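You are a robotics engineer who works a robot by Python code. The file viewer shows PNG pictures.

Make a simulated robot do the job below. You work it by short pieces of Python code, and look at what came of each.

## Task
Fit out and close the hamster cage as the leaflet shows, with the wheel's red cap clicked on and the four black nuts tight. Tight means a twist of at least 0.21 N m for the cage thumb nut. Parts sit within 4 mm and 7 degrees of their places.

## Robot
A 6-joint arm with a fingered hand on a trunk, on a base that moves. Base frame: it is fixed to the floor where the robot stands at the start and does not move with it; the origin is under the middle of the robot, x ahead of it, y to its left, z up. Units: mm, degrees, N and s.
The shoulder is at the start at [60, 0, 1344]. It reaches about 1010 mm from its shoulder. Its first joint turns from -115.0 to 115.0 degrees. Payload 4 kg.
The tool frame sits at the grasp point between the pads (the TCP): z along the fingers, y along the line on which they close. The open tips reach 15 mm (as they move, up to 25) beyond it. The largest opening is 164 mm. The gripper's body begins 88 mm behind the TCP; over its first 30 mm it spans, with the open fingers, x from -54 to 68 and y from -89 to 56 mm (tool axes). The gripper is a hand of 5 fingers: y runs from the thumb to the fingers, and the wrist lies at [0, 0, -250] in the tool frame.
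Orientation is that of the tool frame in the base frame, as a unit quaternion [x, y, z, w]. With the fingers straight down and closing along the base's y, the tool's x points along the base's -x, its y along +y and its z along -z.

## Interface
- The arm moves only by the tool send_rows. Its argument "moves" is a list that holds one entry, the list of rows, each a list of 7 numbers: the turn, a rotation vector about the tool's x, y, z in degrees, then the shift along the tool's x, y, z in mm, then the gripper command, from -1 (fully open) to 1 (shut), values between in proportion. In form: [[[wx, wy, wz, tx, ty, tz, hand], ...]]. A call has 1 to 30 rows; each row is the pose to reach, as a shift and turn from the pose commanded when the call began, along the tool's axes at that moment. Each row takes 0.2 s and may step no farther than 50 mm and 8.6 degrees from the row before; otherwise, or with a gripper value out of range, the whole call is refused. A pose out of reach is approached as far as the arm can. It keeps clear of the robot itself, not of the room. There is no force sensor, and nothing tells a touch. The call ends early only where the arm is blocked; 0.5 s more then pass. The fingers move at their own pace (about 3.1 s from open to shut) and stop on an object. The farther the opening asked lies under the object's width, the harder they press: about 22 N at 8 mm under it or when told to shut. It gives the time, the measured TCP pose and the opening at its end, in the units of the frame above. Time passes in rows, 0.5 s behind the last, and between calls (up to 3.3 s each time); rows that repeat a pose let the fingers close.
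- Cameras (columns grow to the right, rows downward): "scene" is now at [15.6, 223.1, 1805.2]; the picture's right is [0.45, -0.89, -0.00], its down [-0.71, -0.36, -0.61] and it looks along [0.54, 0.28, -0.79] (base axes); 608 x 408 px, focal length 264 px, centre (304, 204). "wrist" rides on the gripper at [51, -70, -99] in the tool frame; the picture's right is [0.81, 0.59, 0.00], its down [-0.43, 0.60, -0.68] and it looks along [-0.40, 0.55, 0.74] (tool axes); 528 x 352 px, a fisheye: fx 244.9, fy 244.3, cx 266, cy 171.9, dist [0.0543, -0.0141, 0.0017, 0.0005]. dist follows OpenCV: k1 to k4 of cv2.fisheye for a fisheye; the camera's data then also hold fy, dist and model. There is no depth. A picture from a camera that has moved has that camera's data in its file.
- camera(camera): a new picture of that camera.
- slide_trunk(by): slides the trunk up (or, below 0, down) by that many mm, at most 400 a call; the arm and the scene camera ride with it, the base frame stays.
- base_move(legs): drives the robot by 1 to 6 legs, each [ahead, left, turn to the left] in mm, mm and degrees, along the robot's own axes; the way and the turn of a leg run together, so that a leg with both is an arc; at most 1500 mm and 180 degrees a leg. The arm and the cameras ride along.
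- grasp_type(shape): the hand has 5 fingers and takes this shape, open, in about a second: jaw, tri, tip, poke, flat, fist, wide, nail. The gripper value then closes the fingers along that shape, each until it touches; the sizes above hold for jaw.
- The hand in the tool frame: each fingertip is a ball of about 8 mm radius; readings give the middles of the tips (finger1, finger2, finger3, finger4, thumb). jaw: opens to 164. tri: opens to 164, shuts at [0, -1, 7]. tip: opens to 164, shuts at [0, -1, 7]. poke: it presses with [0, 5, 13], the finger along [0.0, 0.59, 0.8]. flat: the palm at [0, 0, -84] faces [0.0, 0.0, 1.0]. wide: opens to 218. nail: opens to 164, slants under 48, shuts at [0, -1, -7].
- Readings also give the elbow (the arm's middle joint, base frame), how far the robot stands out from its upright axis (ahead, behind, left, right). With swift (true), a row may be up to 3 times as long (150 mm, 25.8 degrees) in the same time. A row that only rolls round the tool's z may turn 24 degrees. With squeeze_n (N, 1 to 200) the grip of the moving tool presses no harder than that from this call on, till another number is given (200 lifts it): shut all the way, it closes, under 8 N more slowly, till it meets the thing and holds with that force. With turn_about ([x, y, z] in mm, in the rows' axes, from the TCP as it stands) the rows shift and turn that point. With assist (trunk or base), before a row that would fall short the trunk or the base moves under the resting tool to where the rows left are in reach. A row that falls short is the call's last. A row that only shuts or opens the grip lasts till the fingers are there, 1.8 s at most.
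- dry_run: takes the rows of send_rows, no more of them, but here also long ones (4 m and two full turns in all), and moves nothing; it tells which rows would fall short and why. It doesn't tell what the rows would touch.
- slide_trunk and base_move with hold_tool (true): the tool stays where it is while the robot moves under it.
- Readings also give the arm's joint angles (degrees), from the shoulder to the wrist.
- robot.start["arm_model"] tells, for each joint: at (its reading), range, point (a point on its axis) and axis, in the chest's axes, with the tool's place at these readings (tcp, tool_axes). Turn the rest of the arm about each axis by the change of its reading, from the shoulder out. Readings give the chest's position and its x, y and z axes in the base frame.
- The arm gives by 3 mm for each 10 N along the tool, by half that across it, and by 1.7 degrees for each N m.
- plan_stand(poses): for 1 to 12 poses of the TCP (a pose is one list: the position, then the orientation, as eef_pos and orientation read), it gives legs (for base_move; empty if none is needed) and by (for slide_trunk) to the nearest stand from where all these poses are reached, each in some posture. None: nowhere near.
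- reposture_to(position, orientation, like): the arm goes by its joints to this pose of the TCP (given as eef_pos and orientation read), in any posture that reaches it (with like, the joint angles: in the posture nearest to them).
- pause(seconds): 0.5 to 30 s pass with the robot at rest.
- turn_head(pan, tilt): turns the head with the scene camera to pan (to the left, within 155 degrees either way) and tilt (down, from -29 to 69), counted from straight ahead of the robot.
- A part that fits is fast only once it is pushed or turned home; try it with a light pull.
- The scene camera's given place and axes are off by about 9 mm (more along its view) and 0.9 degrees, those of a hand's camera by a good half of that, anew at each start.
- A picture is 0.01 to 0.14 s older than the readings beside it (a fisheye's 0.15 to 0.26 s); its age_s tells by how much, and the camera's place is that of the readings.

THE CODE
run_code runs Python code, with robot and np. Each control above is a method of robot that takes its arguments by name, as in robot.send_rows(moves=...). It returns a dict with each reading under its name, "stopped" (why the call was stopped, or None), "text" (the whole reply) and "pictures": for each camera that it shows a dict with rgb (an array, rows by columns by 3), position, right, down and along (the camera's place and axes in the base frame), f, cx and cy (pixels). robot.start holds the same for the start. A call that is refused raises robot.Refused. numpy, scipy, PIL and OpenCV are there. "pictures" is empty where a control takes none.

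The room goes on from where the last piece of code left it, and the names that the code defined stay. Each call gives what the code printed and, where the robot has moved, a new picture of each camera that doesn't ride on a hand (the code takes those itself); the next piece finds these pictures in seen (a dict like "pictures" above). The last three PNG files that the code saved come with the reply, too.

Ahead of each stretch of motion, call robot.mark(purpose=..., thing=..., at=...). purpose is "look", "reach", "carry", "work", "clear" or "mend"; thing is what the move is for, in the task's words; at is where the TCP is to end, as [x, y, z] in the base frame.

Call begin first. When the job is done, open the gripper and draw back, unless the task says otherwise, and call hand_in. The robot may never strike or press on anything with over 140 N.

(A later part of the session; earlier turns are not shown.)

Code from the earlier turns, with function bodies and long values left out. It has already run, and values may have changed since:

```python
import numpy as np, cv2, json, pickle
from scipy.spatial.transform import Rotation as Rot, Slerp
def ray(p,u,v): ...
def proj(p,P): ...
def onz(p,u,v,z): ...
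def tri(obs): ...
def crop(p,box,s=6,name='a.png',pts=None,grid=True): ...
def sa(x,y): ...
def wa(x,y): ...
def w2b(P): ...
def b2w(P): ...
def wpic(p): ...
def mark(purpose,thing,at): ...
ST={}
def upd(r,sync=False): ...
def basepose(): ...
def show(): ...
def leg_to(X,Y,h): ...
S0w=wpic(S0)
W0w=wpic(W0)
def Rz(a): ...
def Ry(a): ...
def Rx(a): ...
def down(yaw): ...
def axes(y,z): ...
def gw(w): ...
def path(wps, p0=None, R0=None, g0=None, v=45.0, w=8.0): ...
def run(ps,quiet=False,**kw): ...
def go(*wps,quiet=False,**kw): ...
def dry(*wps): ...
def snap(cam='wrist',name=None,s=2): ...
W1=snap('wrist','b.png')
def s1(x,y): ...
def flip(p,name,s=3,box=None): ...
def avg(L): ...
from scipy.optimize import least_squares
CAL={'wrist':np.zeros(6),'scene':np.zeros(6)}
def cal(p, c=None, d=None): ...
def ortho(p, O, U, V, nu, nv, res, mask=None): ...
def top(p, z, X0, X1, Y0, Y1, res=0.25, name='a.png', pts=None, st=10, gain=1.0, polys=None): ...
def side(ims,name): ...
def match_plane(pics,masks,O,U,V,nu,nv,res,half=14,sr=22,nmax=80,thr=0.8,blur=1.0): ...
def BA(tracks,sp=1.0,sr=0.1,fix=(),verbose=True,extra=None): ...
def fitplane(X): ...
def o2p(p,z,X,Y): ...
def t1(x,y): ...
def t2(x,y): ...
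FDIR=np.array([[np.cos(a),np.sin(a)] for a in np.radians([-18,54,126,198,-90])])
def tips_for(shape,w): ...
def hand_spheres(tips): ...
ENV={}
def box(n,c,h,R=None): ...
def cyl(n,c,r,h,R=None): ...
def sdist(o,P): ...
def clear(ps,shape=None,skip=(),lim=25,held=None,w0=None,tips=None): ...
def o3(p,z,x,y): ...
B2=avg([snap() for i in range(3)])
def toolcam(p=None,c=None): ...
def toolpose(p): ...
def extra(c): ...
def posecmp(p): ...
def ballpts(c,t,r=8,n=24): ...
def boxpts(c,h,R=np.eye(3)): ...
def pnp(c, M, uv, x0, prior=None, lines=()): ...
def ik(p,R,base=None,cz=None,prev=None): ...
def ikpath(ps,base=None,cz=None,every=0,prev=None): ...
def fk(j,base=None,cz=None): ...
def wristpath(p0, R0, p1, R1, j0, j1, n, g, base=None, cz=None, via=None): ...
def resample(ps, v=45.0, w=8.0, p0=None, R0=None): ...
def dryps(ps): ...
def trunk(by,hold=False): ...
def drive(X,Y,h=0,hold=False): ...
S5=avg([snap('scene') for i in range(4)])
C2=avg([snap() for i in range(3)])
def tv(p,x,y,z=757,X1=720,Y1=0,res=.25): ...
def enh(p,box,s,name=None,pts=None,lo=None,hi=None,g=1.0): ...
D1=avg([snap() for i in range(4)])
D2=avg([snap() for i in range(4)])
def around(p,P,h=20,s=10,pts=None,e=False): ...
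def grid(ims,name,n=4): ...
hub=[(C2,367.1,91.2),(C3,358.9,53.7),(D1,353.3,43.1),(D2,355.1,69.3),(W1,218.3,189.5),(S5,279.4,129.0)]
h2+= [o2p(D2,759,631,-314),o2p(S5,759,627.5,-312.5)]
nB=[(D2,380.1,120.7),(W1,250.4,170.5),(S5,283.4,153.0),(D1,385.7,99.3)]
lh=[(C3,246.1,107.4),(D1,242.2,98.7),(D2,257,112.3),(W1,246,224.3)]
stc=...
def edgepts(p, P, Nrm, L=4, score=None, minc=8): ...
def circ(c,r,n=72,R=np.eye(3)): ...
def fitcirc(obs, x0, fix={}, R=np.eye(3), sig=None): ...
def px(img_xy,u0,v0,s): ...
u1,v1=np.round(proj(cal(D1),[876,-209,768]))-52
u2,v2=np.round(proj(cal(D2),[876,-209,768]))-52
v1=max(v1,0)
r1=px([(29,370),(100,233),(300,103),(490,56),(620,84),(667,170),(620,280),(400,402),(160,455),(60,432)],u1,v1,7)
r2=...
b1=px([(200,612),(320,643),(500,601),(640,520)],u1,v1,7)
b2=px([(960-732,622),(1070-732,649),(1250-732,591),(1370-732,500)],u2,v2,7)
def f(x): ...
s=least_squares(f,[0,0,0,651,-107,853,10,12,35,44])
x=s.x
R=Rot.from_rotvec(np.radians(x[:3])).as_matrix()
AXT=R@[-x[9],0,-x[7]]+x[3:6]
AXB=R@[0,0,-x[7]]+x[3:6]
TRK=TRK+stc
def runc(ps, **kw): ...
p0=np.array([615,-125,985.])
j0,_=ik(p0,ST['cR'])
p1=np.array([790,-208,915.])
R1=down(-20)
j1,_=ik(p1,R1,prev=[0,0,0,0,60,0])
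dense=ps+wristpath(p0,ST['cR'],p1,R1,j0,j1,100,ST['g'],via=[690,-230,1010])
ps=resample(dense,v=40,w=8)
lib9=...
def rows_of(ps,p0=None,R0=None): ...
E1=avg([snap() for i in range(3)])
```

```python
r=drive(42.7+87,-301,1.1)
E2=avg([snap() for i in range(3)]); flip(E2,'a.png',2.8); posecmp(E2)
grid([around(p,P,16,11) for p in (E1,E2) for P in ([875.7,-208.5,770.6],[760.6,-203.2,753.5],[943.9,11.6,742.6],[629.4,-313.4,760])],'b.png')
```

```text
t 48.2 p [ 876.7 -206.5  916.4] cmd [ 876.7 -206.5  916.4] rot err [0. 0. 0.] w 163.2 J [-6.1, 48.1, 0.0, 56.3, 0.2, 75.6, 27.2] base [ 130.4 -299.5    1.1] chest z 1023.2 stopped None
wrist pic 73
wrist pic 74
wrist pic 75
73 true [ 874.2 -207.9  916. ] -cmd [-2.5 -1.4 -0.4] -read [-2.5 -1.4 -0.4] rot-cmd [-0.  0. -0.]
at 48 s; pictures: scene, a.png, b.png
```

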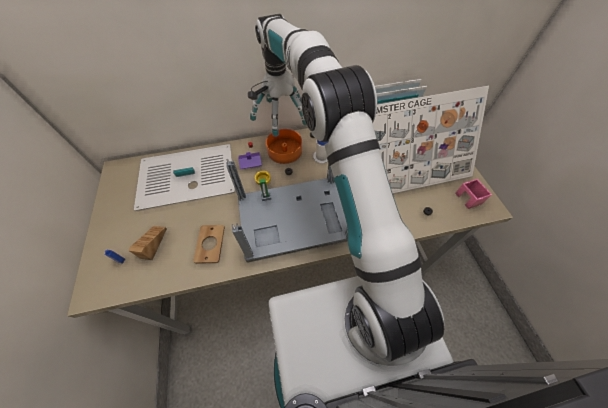

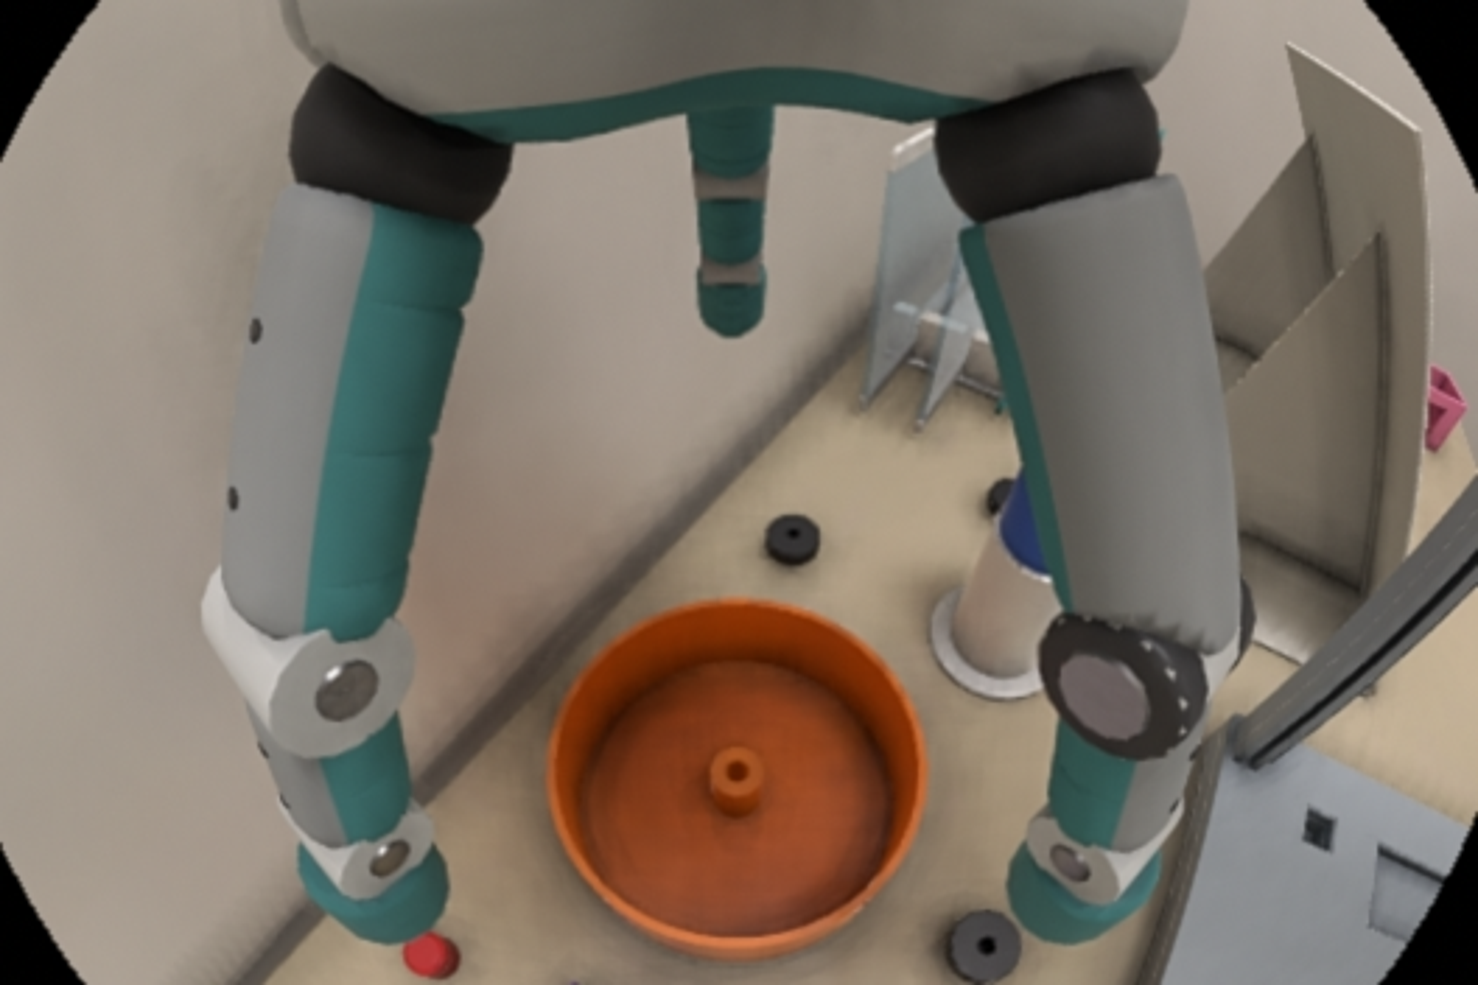

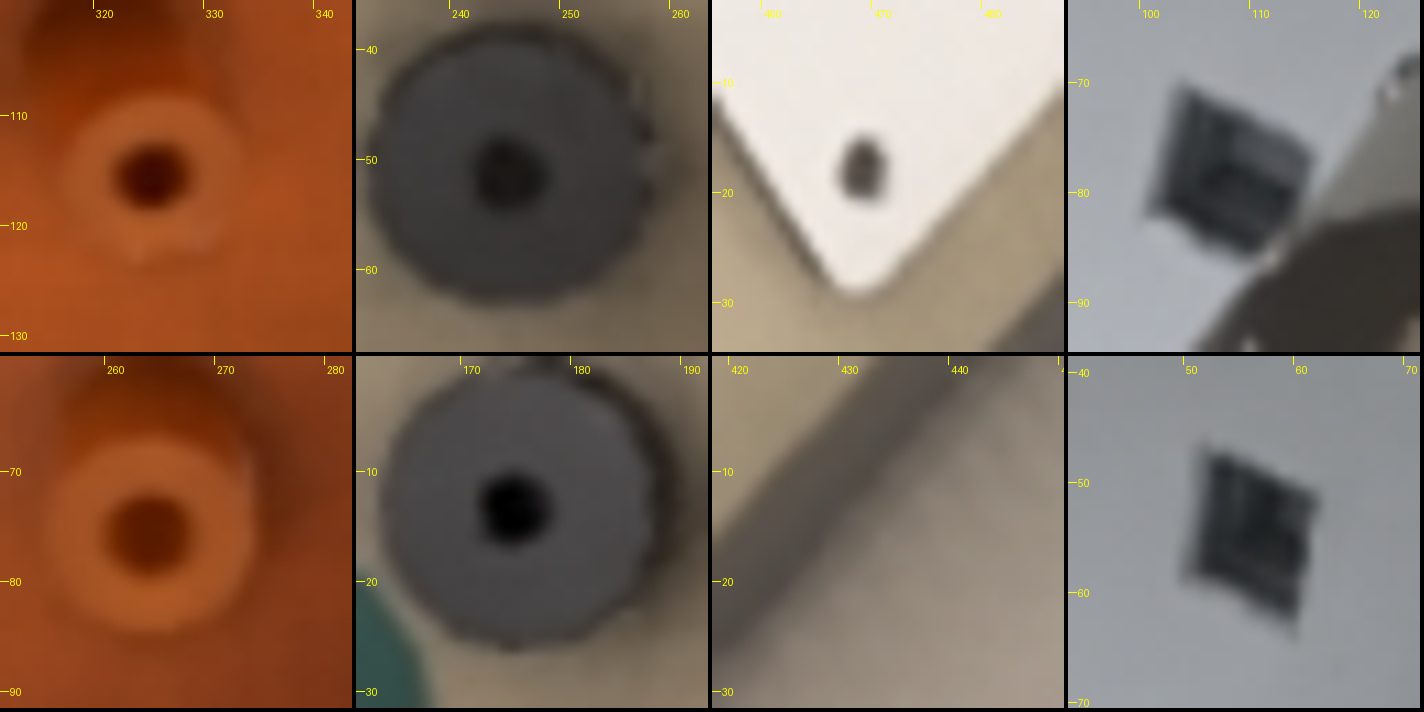

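```python
hub+=[(E1,325.3,115.5),(E2,264.1,75.8)]; nB+=[(E1,245.4,51.3),(E2,174.9,13.3)]; lh+=[(E1,469.2,18.0)]; h2+=[(E1,108.2,78.9),(E2,56,55.1)]
X=BA(TRK,extra=extra,verbose=False); print(np.round(CAL['wrist'],2)); print(X[-16:-6])
for p in (E1,E2): posecmp(p)
obs=[]
for p in (E1,E2,D1,D2):
    P,N=circ([875.7,-208.4,788],68.5,90); cam=cal(p)['position']; far=((P-cam)[:,:2]*N[:,:2]).sum(1)>25
    uv,ok=edgepts(p,P[far],N[far],L=3,score=lambda G:(G[...,2]-G[...,0]*0.6),minc=15); obs.append((p,uv[ok]))
x=fitcirc(obs,[875.7,-208.4,788,68.5])
grid([around(p,[876,-209,768],75,5,pts=np.vstack([circ(x[:3],x[3],36)[0],circ([x[0],x[1],740],x[3],36)[0]])) for p in (E1,E2)],'a.png')
top(E2,740,880,1010,-300,-40,0.2,'b.png')
```

```text
[-0.4  0.2 -0.1 -0.8 -2.1 -5.9]
[[ 628.3 -215.2  760.4]
 [ 628.6 -313.5  760.7]
 [ 590.3 -277.9  760.4]
 [ 653.8 -108.5  771.8]
 [ 643.8 -123.8  760. ]
 [ 662.   -32.1  759.9]
 [ 872.5 -209.   772.6]
 [ 928.   -81.3  754.1]
 [ 758.5 -203.7  755.3]
 [ 939.3    8.9  745.2]]
70 true [ 788.9 -209.6  917. ] -cmd [-1.1 -1.6  2. ] -read [ 1.  -2.8  1. ] rot-cmd [0.2 0.1 0.5]
73 true [ 874.2 -207.6  916.3] -cmd [-2.5 -1.1 -0.1] -read [-2.5 -1.1 -0.1] rot-cmd [-0.   0.  -0.1]
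circle [ 873.  -209.   789.1   67.8] rms 0.36 182
at 48 s; pictures: a.png, b.png
```

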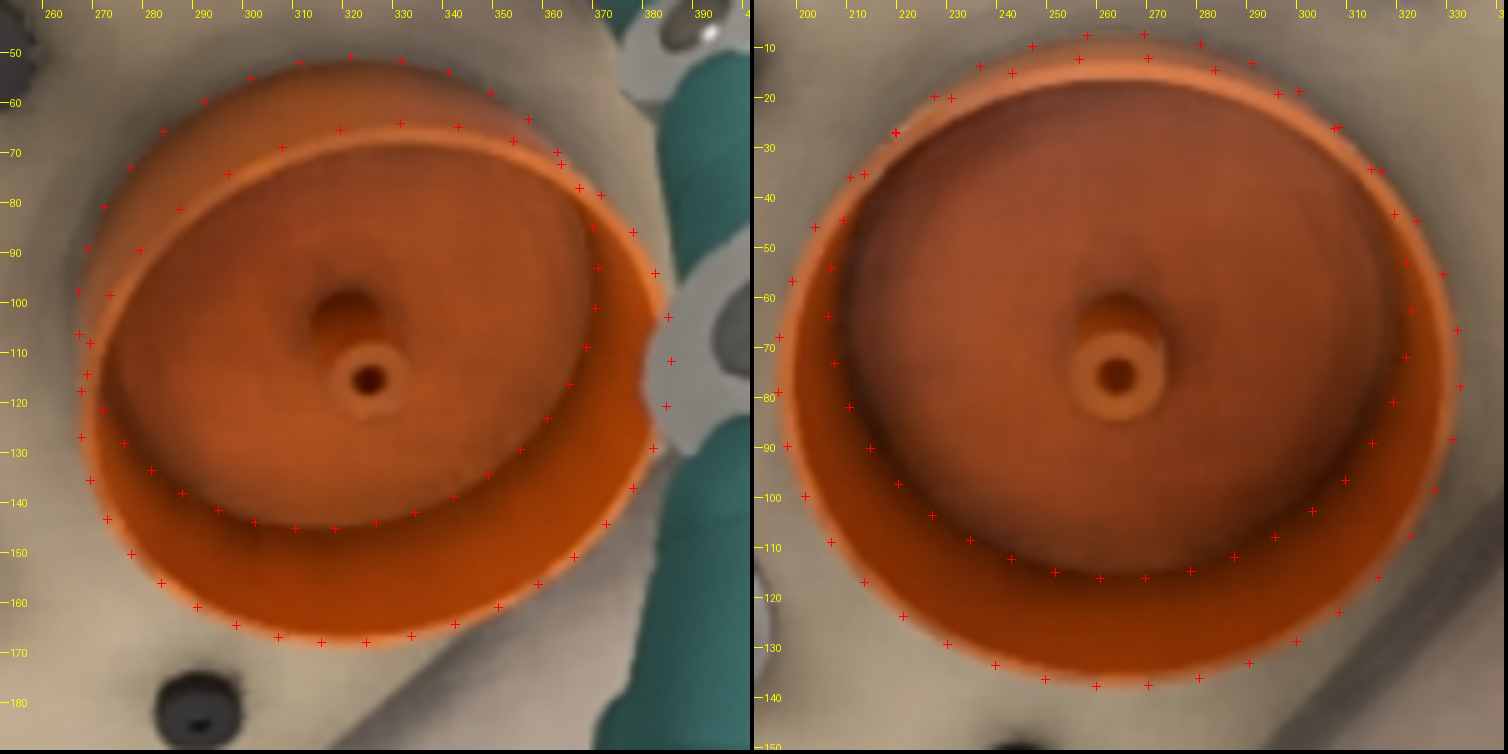

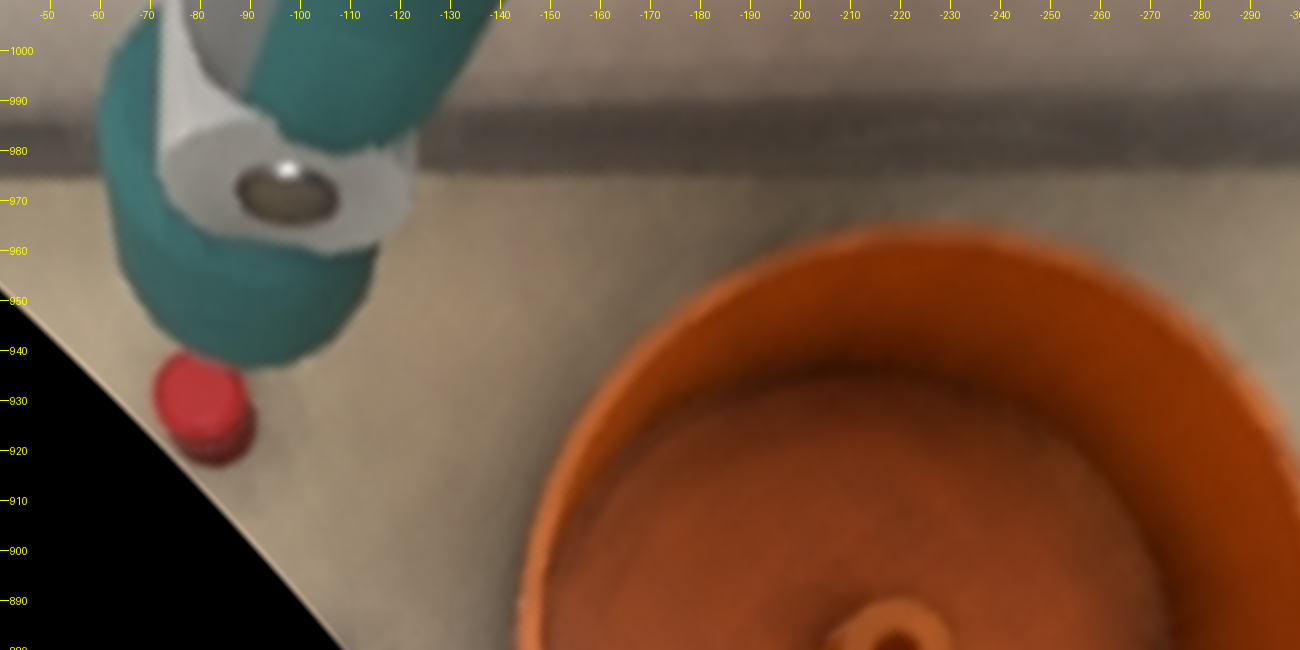

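```python
c=toolcam()
def onx(u,v,x):
    d=ray(c,u,v); return c['position']+d*(x-c['position'][0])/d[0]
def fl(x,y,s): return 528-x/s-.5,352-y/s-.5
for n,a,b,k in [('open',fl(1172,735,3),fl(1137,918,3),fl(1130,150,3)),('r38',fl(908,590,2.5),fl(778,600,2.5),fl(935,125,2.5)),('r25',fl(865,565,2.5),fl(742,567,2.5),None),('r13',fl(826,535,2.5),fl(703,515,2.5),None)]:
    print(n,onx(*a,11),onx(*b,9), onx(*k,0) if k else '')
```

```text
open [ 11.  -73.  -48.9] [  9.  -84.9 -16.4] [  0.  -46.  -87.3]
r38 [ 11.  -65.3 -43.5] [  9.  -47.7 -14.2] [  0.  -45.4 -87.1]
r25 [ 11.  -59.2 -41.3] [  9.  -38.8 -13.1] 
r13 [ 11.  -52.7 -40.3] [  9.  -27.7 -16.1]
at 48 s; pictures: none, as the robot has not moved
```

```python
lib10 = r'''
def hand_spheres(tips):
    S=[];N=[]
    for i,t in enumerate(np.array(tips,float)):
        r=np.hypot(t[0],t[1]); d=t[:2]/max(r,1e-6) if r>30 else FDIR[i]
        rm=np.interp(r,[8,13,25,38,60,76,90,114],[50,53,59,65,71,73.5,73,78]); zm=np.interp(r,[8,38,90,114],[-40,-43.5,-49,-53])
        rd=np.interp(r,[8,13,25,38,76,90,114],[23,27.7,38.8,47.7,77,85,100]); zd=np.interp(r,[8,90,114],[-13,-16,-27])
        K=np.array([[*(d*45),-95],[*(d*rm),zm],[*(d*rd),zd],t]); RAD=[12,11.5,10,8.7]
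        for a in range(3):
            for s in np.linspace(0,1,5)[(0 if a==0 else 1):]:
                S.append([*(K[a]+(K[a+1]-K[a])*s),RAD[a]+(RAD[a+1]-RAD[a])*s]); N.append('f%d%s'%(i+1,'pmt'[a]))
    for a in np.radians(np.arange(0,360,30)):
        for z in(-104,-125,-145): S.append([38*np.cos(a),38*np.sin(a),z,19]); N.append('palm')
    for z in np.arange(-160,-260,-20): S.append([0,0,z,46]); N.append('wrist')
    S.append([0,0,-250,60]); N.append('wrist')
    for s in np.linspace(0,1,5): S.append([56-36*s,-77+49*s,-110-80*s,20 if s==0 else 12]); N.append('cam')
    return np.array(S),N
def sync(p,rot=False):
    t,R=toolpose(p); ST['cp']=ST['cp']+(t-p['cp'])
    if rot: ST['cR']=R@p['cR'].T@ST['cR']
'''
open('lib10.py','w').write(lib10); exec(lib10)
sync(E2)
pw=np.array([872.8,-209,774.]); cyl('wheel',[872.8,-209,765],67.5,24)
wp=[{'p':pw+[0,0,45],'R':down(-28),'g':gw(153),'v':40},{'p':pw,'v':15}]
clear(path(wp))
mark('reach','wheel',pw)
r=runc(path(wp+[{'g':1.0,'n':3}])); print(r['fingertips'])
mark('carry','wheel',[612,-107,841])
r=go({'p':pw+[0,0,15],'v':8},{'p':pw+[-10,0,140],'v':35}); print(r['fingertips'],[np.hypot(*t[:2]).round(1) for t in r['fingertips']])
E3=avg([snap() for i in range(3)]); flip(E3,'a.png',2.8); posecmp(E3)
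```

```text
rows 6 clear: [('wheel', (4.4, 'f2m', 5)), ('roof', (7.3, 'f1t', 5)), ('wall', (9.8, 'f2t', 2)), ('table', (18.3, 'f1t', 5))]
t 51.7 p [ 876.  -205.2  774.3] cmd [ 872.8 -209.   774. ] rot err [ 0.4 -0.2 -0. ] w 128.4 J [-6.1, 56.4, 0.0, 62.4, 0.3, 60.9, 35.4] base [ 130.5 -299.5    1.1] chest z 1023.2 stopped None
[[68.8, -20.8, 7.6], [42.1, 58.0, 7.2], [-42.1, 58.0, 6.9], [-68.1, -22.8, 5.2], [0.4, -72.7, 6.1]]
t 53.4 p [ 864.6 -206.1  913.2] cmd [ 862.8 -209.   914. ] rot err [ 0.4 -0.2 -0. ] w 128.0 J [-6.1, 45.6, 0.0, 60.9, 0.3, 73.2, 35.4] base [ 130.5 -299.5    1.1] chest z 1023.2 stopped None
[[68.8, -20.8, 7.6], [42.1, 58.0, 7.2], [-42.1, 58.0, 6.9], [-68.1, -22.8, 5.2], [0.4, -72.7, 6.1]] [np.float64(71.9), np.float64(71.7), np.float64(71.7), np.float64(71.8), np.float64(72.7)]
wrist pic 76
wrist pic 77
wrist pic 78
76 true [ 865.6 -207.6  912.4] -cmd [ 2.8  1.4 -1.6] -read [ 1.  -1.5 -0.8] rot-cmd [ 0.2 -0.1 -0.1]
at 53 s; pictures: scene, a.png
```

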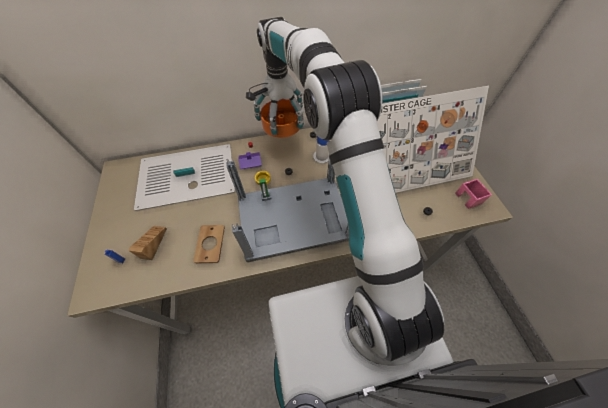

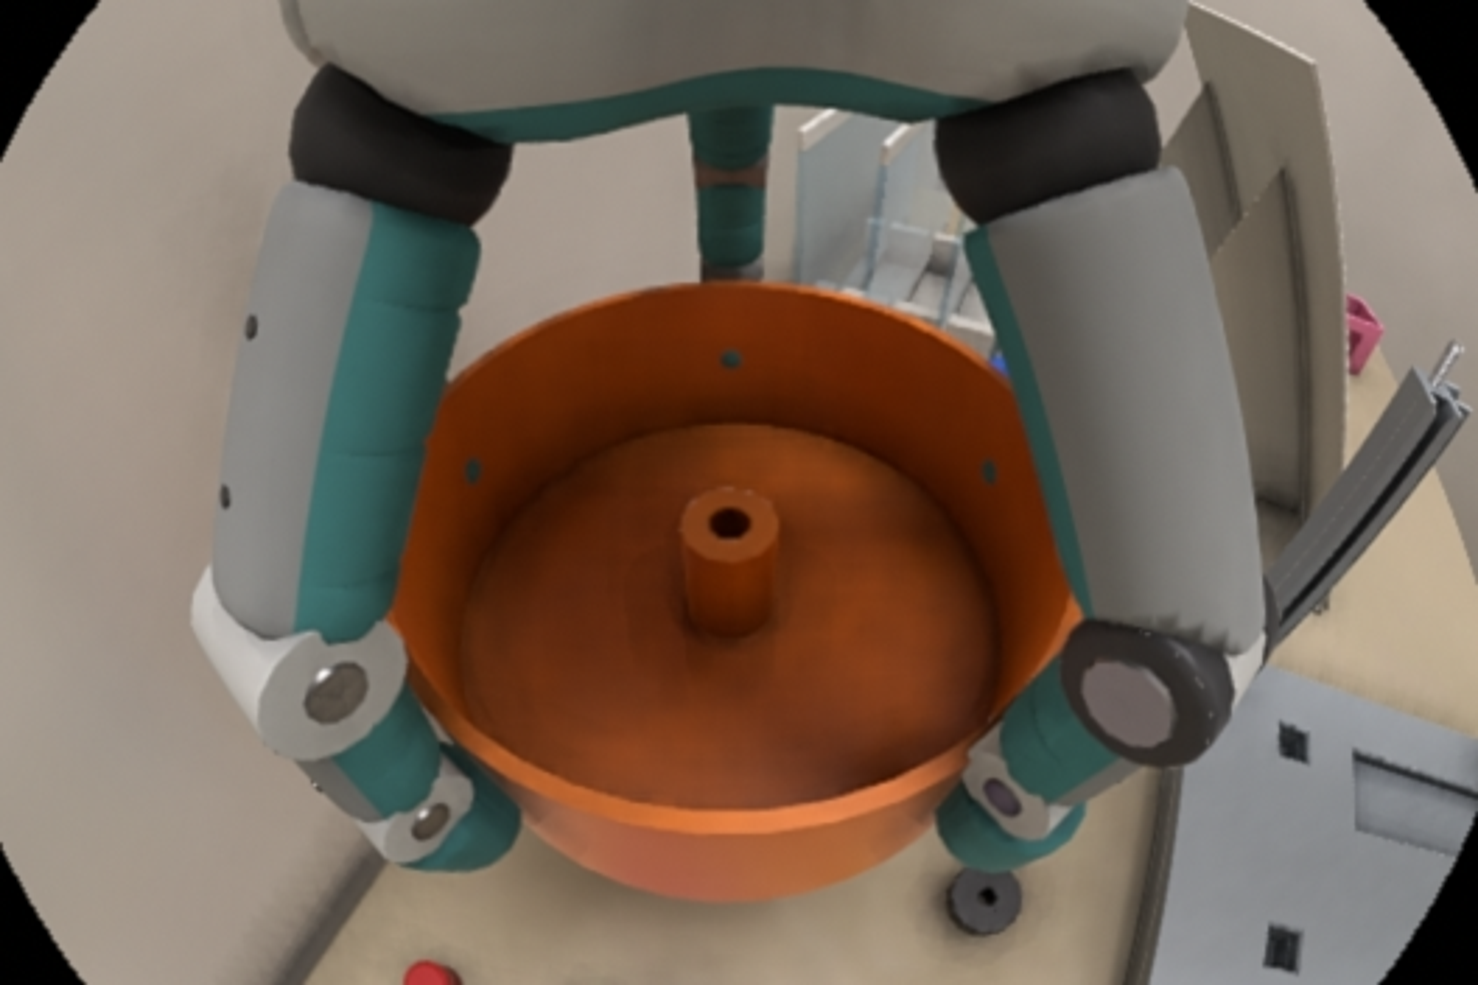

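```python
ST['cp']=ST['cp']+[2.5,1.3,-0.5]
def fitrings(p,rings,x0,prior):
    # rings: (z, r, angle range deg, score) in the part's frame; pose in the tool frame; returns R,t
    c=toolcam(p); x=np.array(x0,float)
    for it in range(3):
        R=Rot.from_rotvec(np.radians([x[0],x[1],0])).as_matrix(); obs=[]
        for z,r,rng,score,L in rings:
            th=np.radians(np.concatenate([np.arange(a,b,3. if r>30 else 10.) for a,b in rng])); N=np.stack([np.cos(th),np.sin(th),0*th],1); P=N*r+[0,0,z]
            uv,ok=edgepts(c,P@R.T+x[2:5],N@R.T,L=L if it==0 else min(L,2),score=score,minc=4); obs.append((P[ok],N[ok],uv[ok]))
        def f(x):
            R=Rot.from_rotvec(np.radians([x[0],x[1],0])).as_matrix(); o=[]
            for k,(P,N,uv) in enumerate(obs):
                Q=P+N*x[5+2*k]+[0,0,x[6+2*k]]; a=proj(c,Q@R.T+x[2:5]); T=np.cross([0,0,1],N); b=proj(c,(Q+T*.01)@R.T+x[2:5]); t=(b-a)/np.linalg.norm(b-a,axis=1,keepdims=True)
                o.append(np.cross(t,uv-a)/0.4)
            return np.concatenate(o+[(x-x0)/prior])
        s=least_squares(f,x,loss='soft_l1'); x=s.x
    sd=np.sqrt(np.diag(np.linalg.inv(s.jac.T@s.jac)))
    with np.printoptions(precision=2,suppress=True): print(np.round(x,2).tolist(),'+-',np.round(sd,2).tolist(),'rms',np.sqrt(np.mean(s.fun**2))*.4,[len(o[0]) for o in obs])
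    return Rot.from_rotvec(np.radians([x[0],x[1],0])).as_matrix(),x[2:5],x,np.vstack([o[2] for o in obs])
sb=lambda G:(G[...,2]-G[...,0]*0.3); dk=lambda G:G[...,0]; dk2=lambda G:-G[...,0]
WR=[(0,67.5,[(95,160)],lambda G:G[...,2],5),(0,64.7,[(-80,-28)],dk,5),(0,67.5,[(-80,-28)],dk2,4),(48,67.5,[(-75,-33)],lambda G:G[...,2]-G[...,0],5),(16.5,4.3,[(0,360)],dk,3)]
x0=[0,0,0,0,-15]+[0,0]*5; pr=[3,3,5,5,5, .3,.01,.7,.01,.3,.01,.3,1,.5,1.0]
Rw,tw,xw,uv=fitrings(E3,WR,x0,pr)
crop(E3,(130,10,400,270),5,'a.png',pts=uv)
```

```text
[0.13, 0.23, 0.49, -0.22, -15.01, 0.02, -0.0, -0.24, -0.0, 0.02, -0.0, -0.01, 0.03, -0.12, 0.7] +- [0.26, 0.23, 0.16, 0.22, 0.42, 0.3, 0.01, 0.24, 0.01, 0.23, 0.01, 0.27, 0.95, 0.05, 0.29] rms 0.34840660637002446 [21, 18, 18, 14, 36]
at 53 s; pictures: a.png
```

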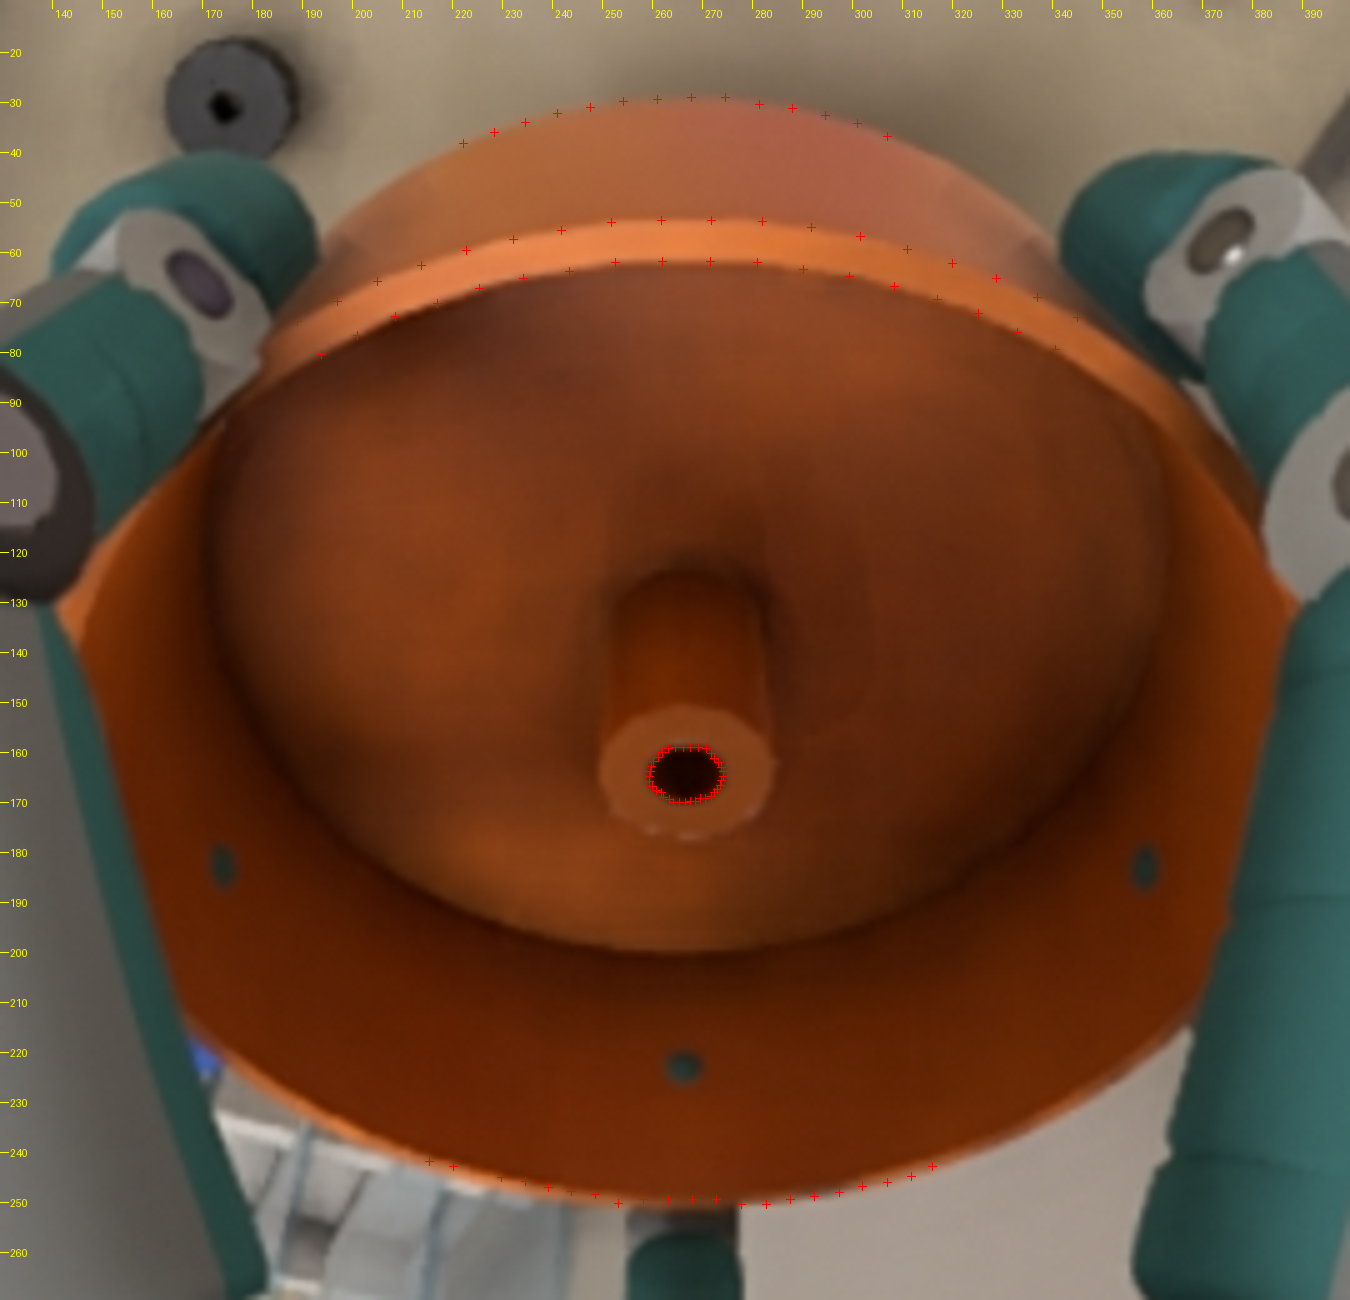

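```python
def fitstand(show=True):
    def f(x):
        R=Rot.from_rotvec(np.radians(x[:3])).as_matrix(); th,ay,sh,tp=x[6:]
        Mm=np.array([[th,10,0],[th,-10,0],[0,-10,0],[0,10,0],[-sh,0,-ay],[-tp,0,-ay]])@R.T+x[3:6]
        return np.concatenate([(proj(cal(o[0]),m)-o[1:])/.5 for m,t in zip(Mm,stc) for o in t]+[x[:3]/[1,1,1],[(ay-12)/.5,(th-11.5)/1]])
    x=least_squares(f,[0,0,0,651,-107,853,10,12,35,44]).x; R=Rot.from_rotvec(np.radians(x[:3])).as_matrix()
    print(np.round(x,2).tolist()); return R@[-x[9],0,-x[7]]+x[3:6], R@[0,0,-x[7]]+x[3:6]
AXT,AXB=fitstand(); print(AXT,AXB)
S6=avg([snap('scene') for i in range(3)])
side([top(p,760,435,495,-60,0,0.12,None) for p in (W1,S5,S6)],'a.png')
del ENV['wheel']
heldW=np.array([[59*np.cos(a),59*np.sin(a),z,9] for a in np.radians(np.arange(0,360,12)) for z in(-7,9,25)]+[[r*np.cos(a),r*np.sin(a),28,5] for r in(0,10,20,30,40,50) for a in np.radians(np.arange(0,360,30))])
RH=np.stack([[0,-1,0],[0,0,-1],[1,0,0]],1).astype(float)
bb=[-50,-300,1.1]; p0=ST['cp']+[-180,0,0]; R0=ST['cR']
j0,_=ik(p0,R0,bb); p1=np.array([562,-112,950.]); j1,_=ik(p1,RH,bb,prev=[0,0,0,-150,60,0]); print(j0,j1)
dense=wristpath(p0,R0,p1,RH,j0,j1,100,1.0,bb,via=[600,-175,1000])+path([{'p':[567,-108,841],'v':5}],p0=p1,R0=RH,g0=1.0)
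ps=resample(dense,v=35,w=8,p0=p0,R0=R0); clear(ps,lim=40,held=heldW,tips=E3['tips']); J=ikpath(ps,bb,every=4,prev=j0)
clear(path([{'p':p0}]),held=heldW,tips=E3['tips'],lim=40)
ikpath(path([{'p':[617,-108,841]}],p0=ps[-1][0],R0=RH),bb,prev=J[-1]);
```

```text
[-0.07, -0.06, -0.22, 650.07, -107.48, 853.43, 12.07, 11.9, 34.19, 42.55]
[ 607.5 -107.3  841.5] [ 650.1 -107.5  841.5]
scene pic 79
scene pic 80
scene pic 81
[-6.6 46.7 59.4  0.  73.9 35.7] [ -30.6   26.6  135.2 -147.    74.6   -9.8]
rows 29 clear: [('pFL', (6.8, 'f4p', 28)), ('axle', (8.0, 'held', 28)), ('floor', (11.6, 'f2p', 28)), ('table', (30.6, 'f2p', 28))]
0 [-8.8 44.5 61.6 -5.7 74.  33.9] 691
4 [-17.8  37.5  71.5 -27.9  74.1  27. ] 661
8 [-26.   32.7  83.3 -49.3  74.2  20.4] 618
12 [-32.4  29.4  96.7 -70.   74.3  14. ] 562
16 [-36.1  26.8 111.  -91.   74.3   7.5] 495
20 [ -36.3   25.2  124.3 -113.9   74.4    0.4] 425
24 [ -32.    25.9  134.1 -141.    74.6   -7.9] 370
28 [ -30.7   46.4  127.8 -148.1   85.    -3.1] 406
margin [ 75.3  43.1  12.1  15.9  -4.  138.1] max step [2.3 6.2 3.6 7.3 3.6 2.4] last [ -30.7   46.4  127.8 -148.1   85.    -3.1]
rows 4 clear: []
margin [ 83.3  65.2  22.7  12.5  -1.6 166.7] max step [1.8 1.  3.7 1.6 2.5 1.1] last [ -27.    48.2  120.6 -151.5   80.1   -5.3]
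at 53 s; pictures: a.png
```

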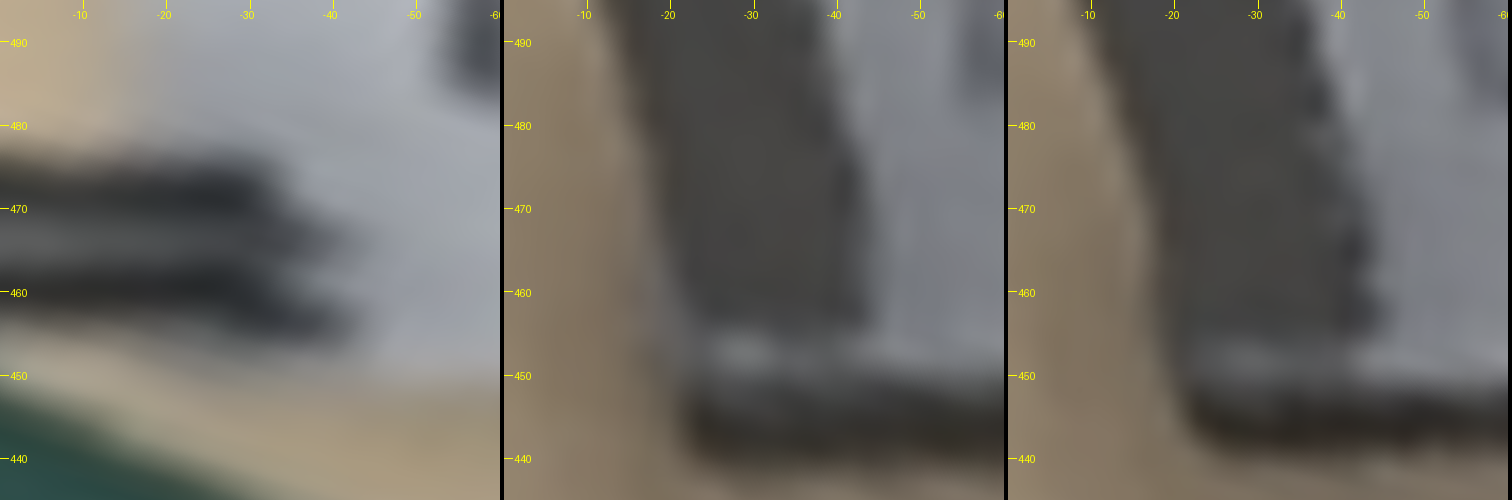

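```python
box('pFL',[460.5,-32.5,845],[8,11.5,86]); box('pFL2',[465,-28,845],[12,7.5,86])
for X in (-90,-120,-150,-180):
    print(X,[ik([x,-107.4,841.5],RH,[X,-300,1.1],prev=[0,0,0,-150,60,0])[0] for x in (565,620)])
bb=[-140,-300,1.1]; p0=ST['cp']+[-270,0,0]
j0,_=ik(p0,R0,bb); j1,_=ik(p1,RH,bb,prev=[0,0,0,-150,60,0])
dense=wristpath(p0,R0,p1,RH,j0,j1,100,1.0,bb,via=[570,-170,985])+path([{'p':[567,-108,841],'v':5}],p0=p1,R0=RH,g0=1.0)
ps=resample(dense,v=35,w=8,p0=p0,R0=R0); clear(ps,lim=40,held=heldW,tips=E3['tips']); J=ikpath(ps,bb,every=4,prev=j0)
clear(path([{'p':p0,'v':10}]),held=heldW,tips=E3['tips'],lim=40);
```

```text
-90 [array([ -27.9,   47.6,  122.4, -150.7,   81.3,   -4.9]), array([ -24.4,   50.2,  113.9, -153.6,   75.7,   -7. ])]
-120 [array([ -25.9,   49. ,  117.8, -152.4,   78.3,   -6.1]), array([ -22.9,   52. ,  108.8, -154.8,   72.5,   -8. ])]
-150 [array([ -24.1,   50.5,  113. , -153.8,   75.2,   -7.2]), array([ -21.5,   54. ,  103.5, -155.8,   69.3,   -9. ])]
-180 [array([ -22.6,   52.3,  108. , -155. ,   72. ,   -8.2]), array([ -20.2,   56.2,   97.8, -156.6,   65.9,  -10. ])]
rows 29 clear: [('pFL', (7.0, 'palm', 28)), ('axle', (8.0, 'held', 28)), ('floor', (11.6, 'f2p', 28)), ('pFL2', (12.4, 'f4p', 28)), ('table', (30.6, 'f2p', 28))]
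0 [-8.8 45.3 60.5 -5.7 73.7 33.9] 694
4 [-17.4  41.2  66.9 -28.3  72.7  26.9] 675
8 [-24.6  38.5  76.2 -50.5  71.7  20. ] 645
12 [-29.6  36.4  87.7 -72.2  70.7  13.3] 601
16 [-31.8  34.5 100.3 -94.4  69.7   6.4] 546
20 [ -30.7   33.   112.1 -118.6   68.6   -1.2] 489
24 [ -25.7   32.8  120.3 -146.2   67.3   -9.7] 446
28 [ -24.5   50.1  114.4 -153.5   76.1   -6.8] 478
margin [ 80.1  50.6  26.   10.5   4.9 138.1] max step [2.2 5.4 3.2 7.3 3.1 2.3] last [ -24.5   50.1  114.4 -153.5   76.1   -6.8]
rows 27 clear: [('wall', (36.1, 'f2p', 0)), ('stand', (38.7, 'held', 21)), ('pBR', (38.9, 'f3m', 20))]
at 53 s; pictures: none, as the robot has not moved
```

```python
side([top(p,0,-900,1100,-1300,900,3,None,st=200) for p in (B2,W1)],'a.png')
side([top(p,0,-900,1100,-1300,900,3,None,st=200) for p in (W0w,S0w)],'b.png')
```

```text
at 53 s; pictures: a.png, b.png
```

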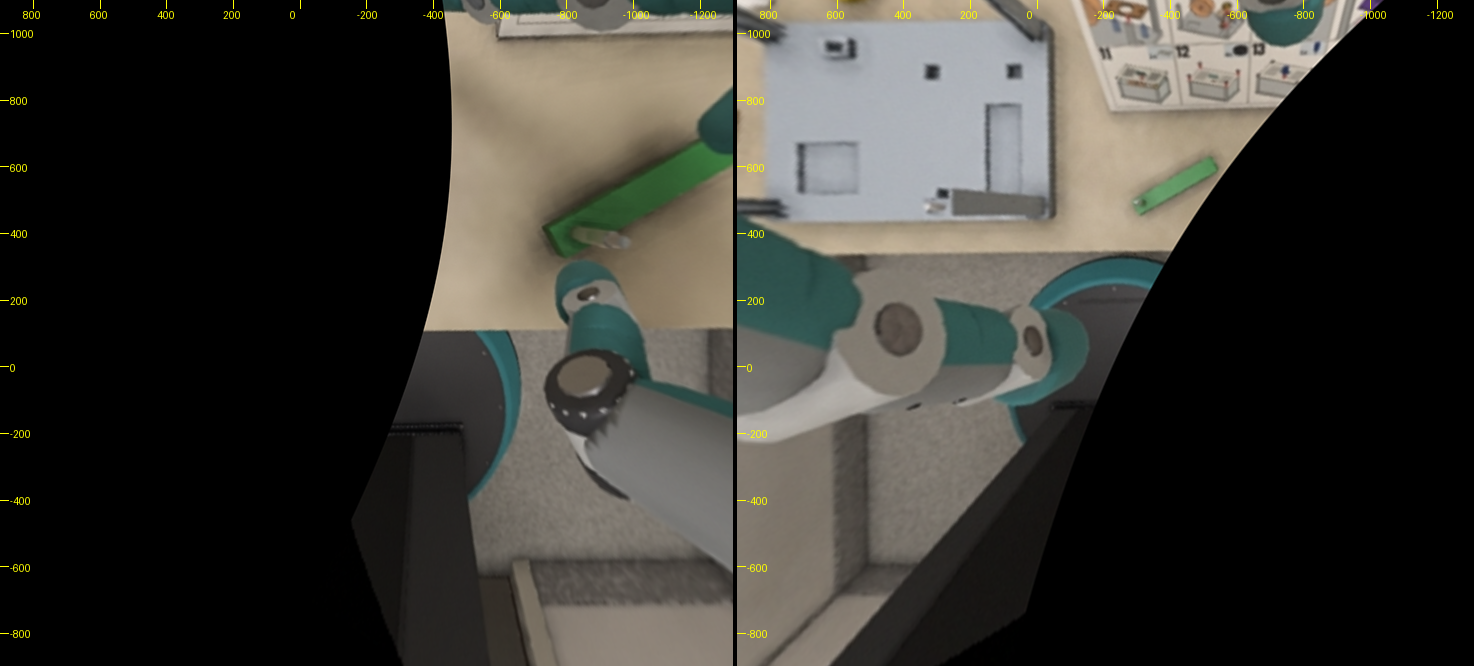

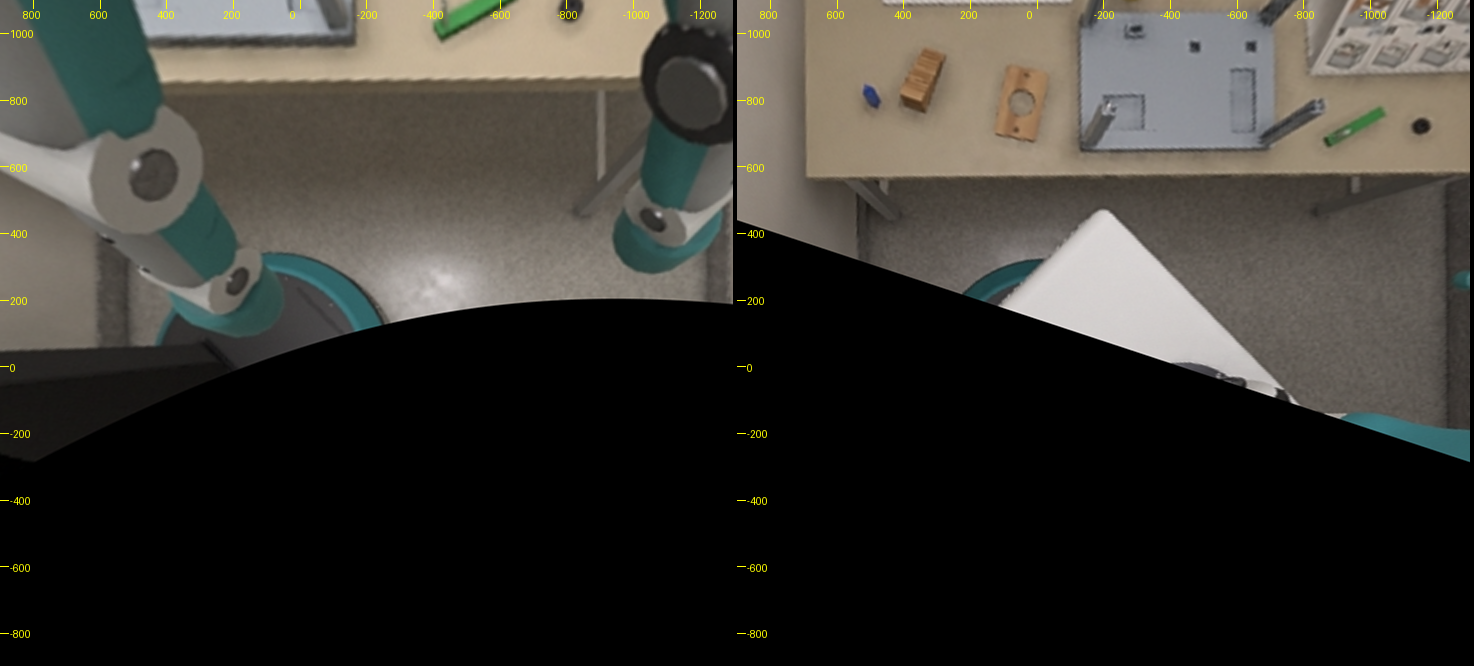

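```python
mark('carry','wheel',[617,-107.4,841.5])
drive(-128,-300,1.1)
p0=ST['cp']; R0=ST['cR']; RHc=Rz(0)@RH
j0,_=ik(p0,R0); j1,_=ik(p1,RHc,prev=[0,0,0,-150,60,0])
dense=wristpath(p0,R0,p1,RHc,j0,j1,100,1.0,via=[572,-170,985])+path([{'p':[565,-109,880],'v':5}],p0=p1,R0=RHc,g0=1.0)
ps=resample(dense,v=35,w=8); b=clear(ps,lim=30,held=heldW,tips=E3['tips']); J=ikpath(ps)
assert min([v[0] for v in b.values()]+[30])>4
r=runc(ps); print(r['fingertips'])
F1=avg([snap() for i in range(3)]); flip(F1,'a.png',2.8); posecmp(F1)
Rw,tw,xw,uv=fitrings(F1,WR,x0,pr)
```

```text
t 55.3 p [ 609.  -212.4  912.3] cmd [ 609.  -212.4  912.3] rot err [0. 0. 0.] w 128.0 J [-6.1, 45.8, 0.0, 60.6, 0.3, 73.3, 35.4] base [-130.9 -296.6    1.1] chest z 1024.0 stopped None
rows 28 clear: [('pFL', (8.0, 'palm', 27)), ('axle', (10.0, 'held', 27)), ('pFL2', (12.7, 'f4p', 27))]
margin [ 79.8  49.8  24.1  10.8   6.7 138.5] max step [2.3 5.4 3.2 7.3 3.2 2.2] last [ -24.6   43.5  119.1 -153.2   74.3   -7.8]
t 61.4 p [ 561.8 -109.8  879.9] cmd [ 565. -109.  880.] rot err [ 0.1 -0.1 -0.1] w 127.6 J [-25.3, 43.0, 0.0, 120.0, -152.6, 75.1, -7.4] base [-131.1 -296.5    1.1] chest z 1023.9 stopped None
[[68.8, -20.8, 7.6], [42.1, 58.0, 7.2], [-42.1, 58.0, 6.9], [-67.7, -21.7, 5.7], [-0.3, -72.1, 7.7]]
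wrist pic 82
wrist pic 83
wrist pic 84
82 true [ 563.2 -110.   880.3] -cmd [-1.8 -1.   0.3] -read [ 1.5 -0.2  0.4] rot-cmd [ 0.2 -0.  -0. ]
[-0.09, -0.57, 0.76, -0.56, -15.08, -0.01, -0.0, -0.0, -0.0, -0.0, -0.0, 0.0, 0.01, -0.27, 0.79] +- [0.35, 0.31, 0.18, 0.23, 0.52, 0.3, 0.01, 0.7, 0.01, 0.28, 0.01, 0.28, 0.97, 0.05, 0.38] rms 0.16216478882438462 [22, 0, 3, 14, 29]
at 61 s; pictures: scene, a.png
```

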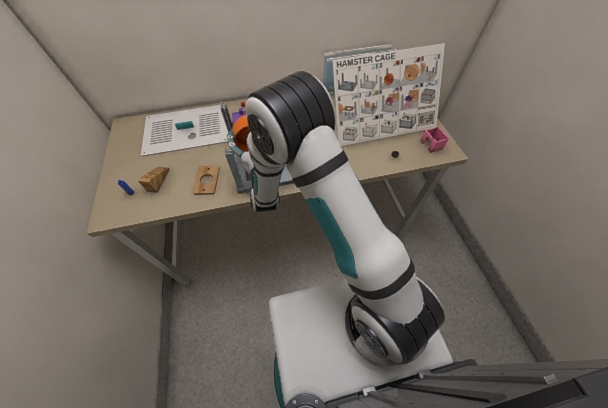

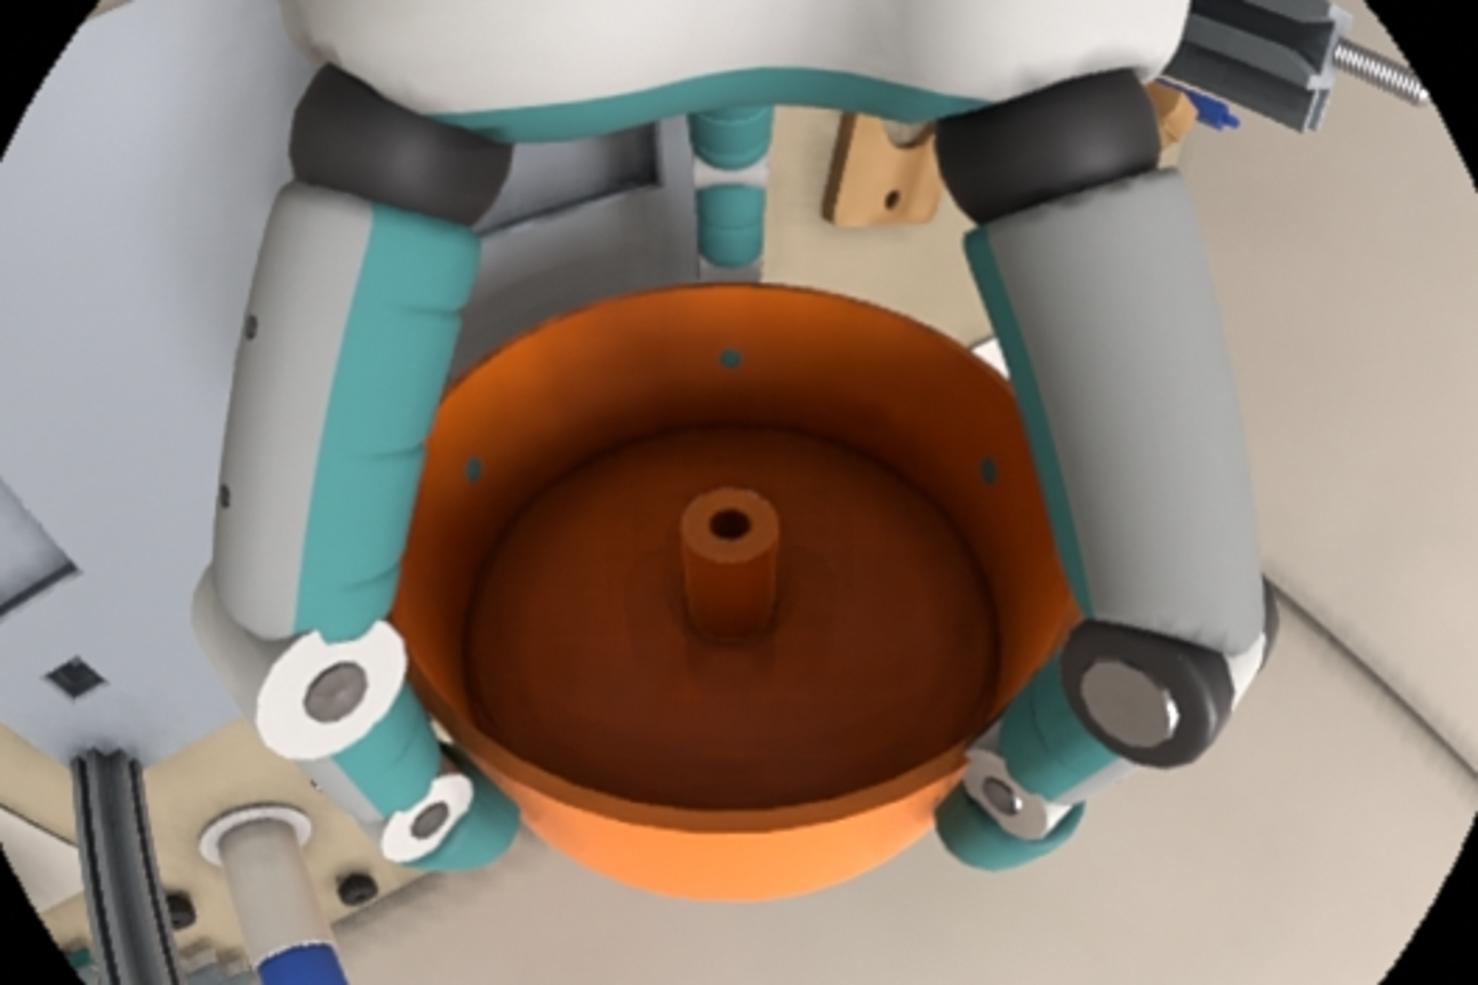

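```python
r=go({'p':[570.5,-106.2,841.3],'v':14})
F2=avg([snap() for i in range(3)]); posecmp(F2)
L=[([628.6,-313.5,760.5],760.5),([590.3,-277.9,760.5],760.5),([546,-55,760.5],760.5)]
grid([top(p,z,P[0]-20,P[0]+20,P[1]-20,P[1]+20,0.11,None,st=5) for P,z in L for p in (F1,F2,D2,C2)],'a.png')
grid([around(p,P,14,13) for P in ([922,-334,755],[582,80,747]) for p in (F1,F2,D2,E2)],'b.png')
```

```text
t 62.4 p [ 568.9 -107.1  841.5] cmd [ 570.5 -106.2  841.3] rot err [ 0.1 -0.1 -0.1] w 127.6 J [-25.3, 49.2, 0.0, 116.3, -152.8, 77.2, -6.2] base [-131.1 -296.4    1.1] chest z 1023.8 stopped None
wrist pic 85
wrist pic 86
wrist pic 87
85 true [ 570.5 -106.3  841.8] -cmd [-0.  -0.1  0.5] -read [1.5 0.9 0.3] rot-cmd [ 0.2 -0.1 -0.1]
at 62 s; pictures: scene, a.png, b.png
```

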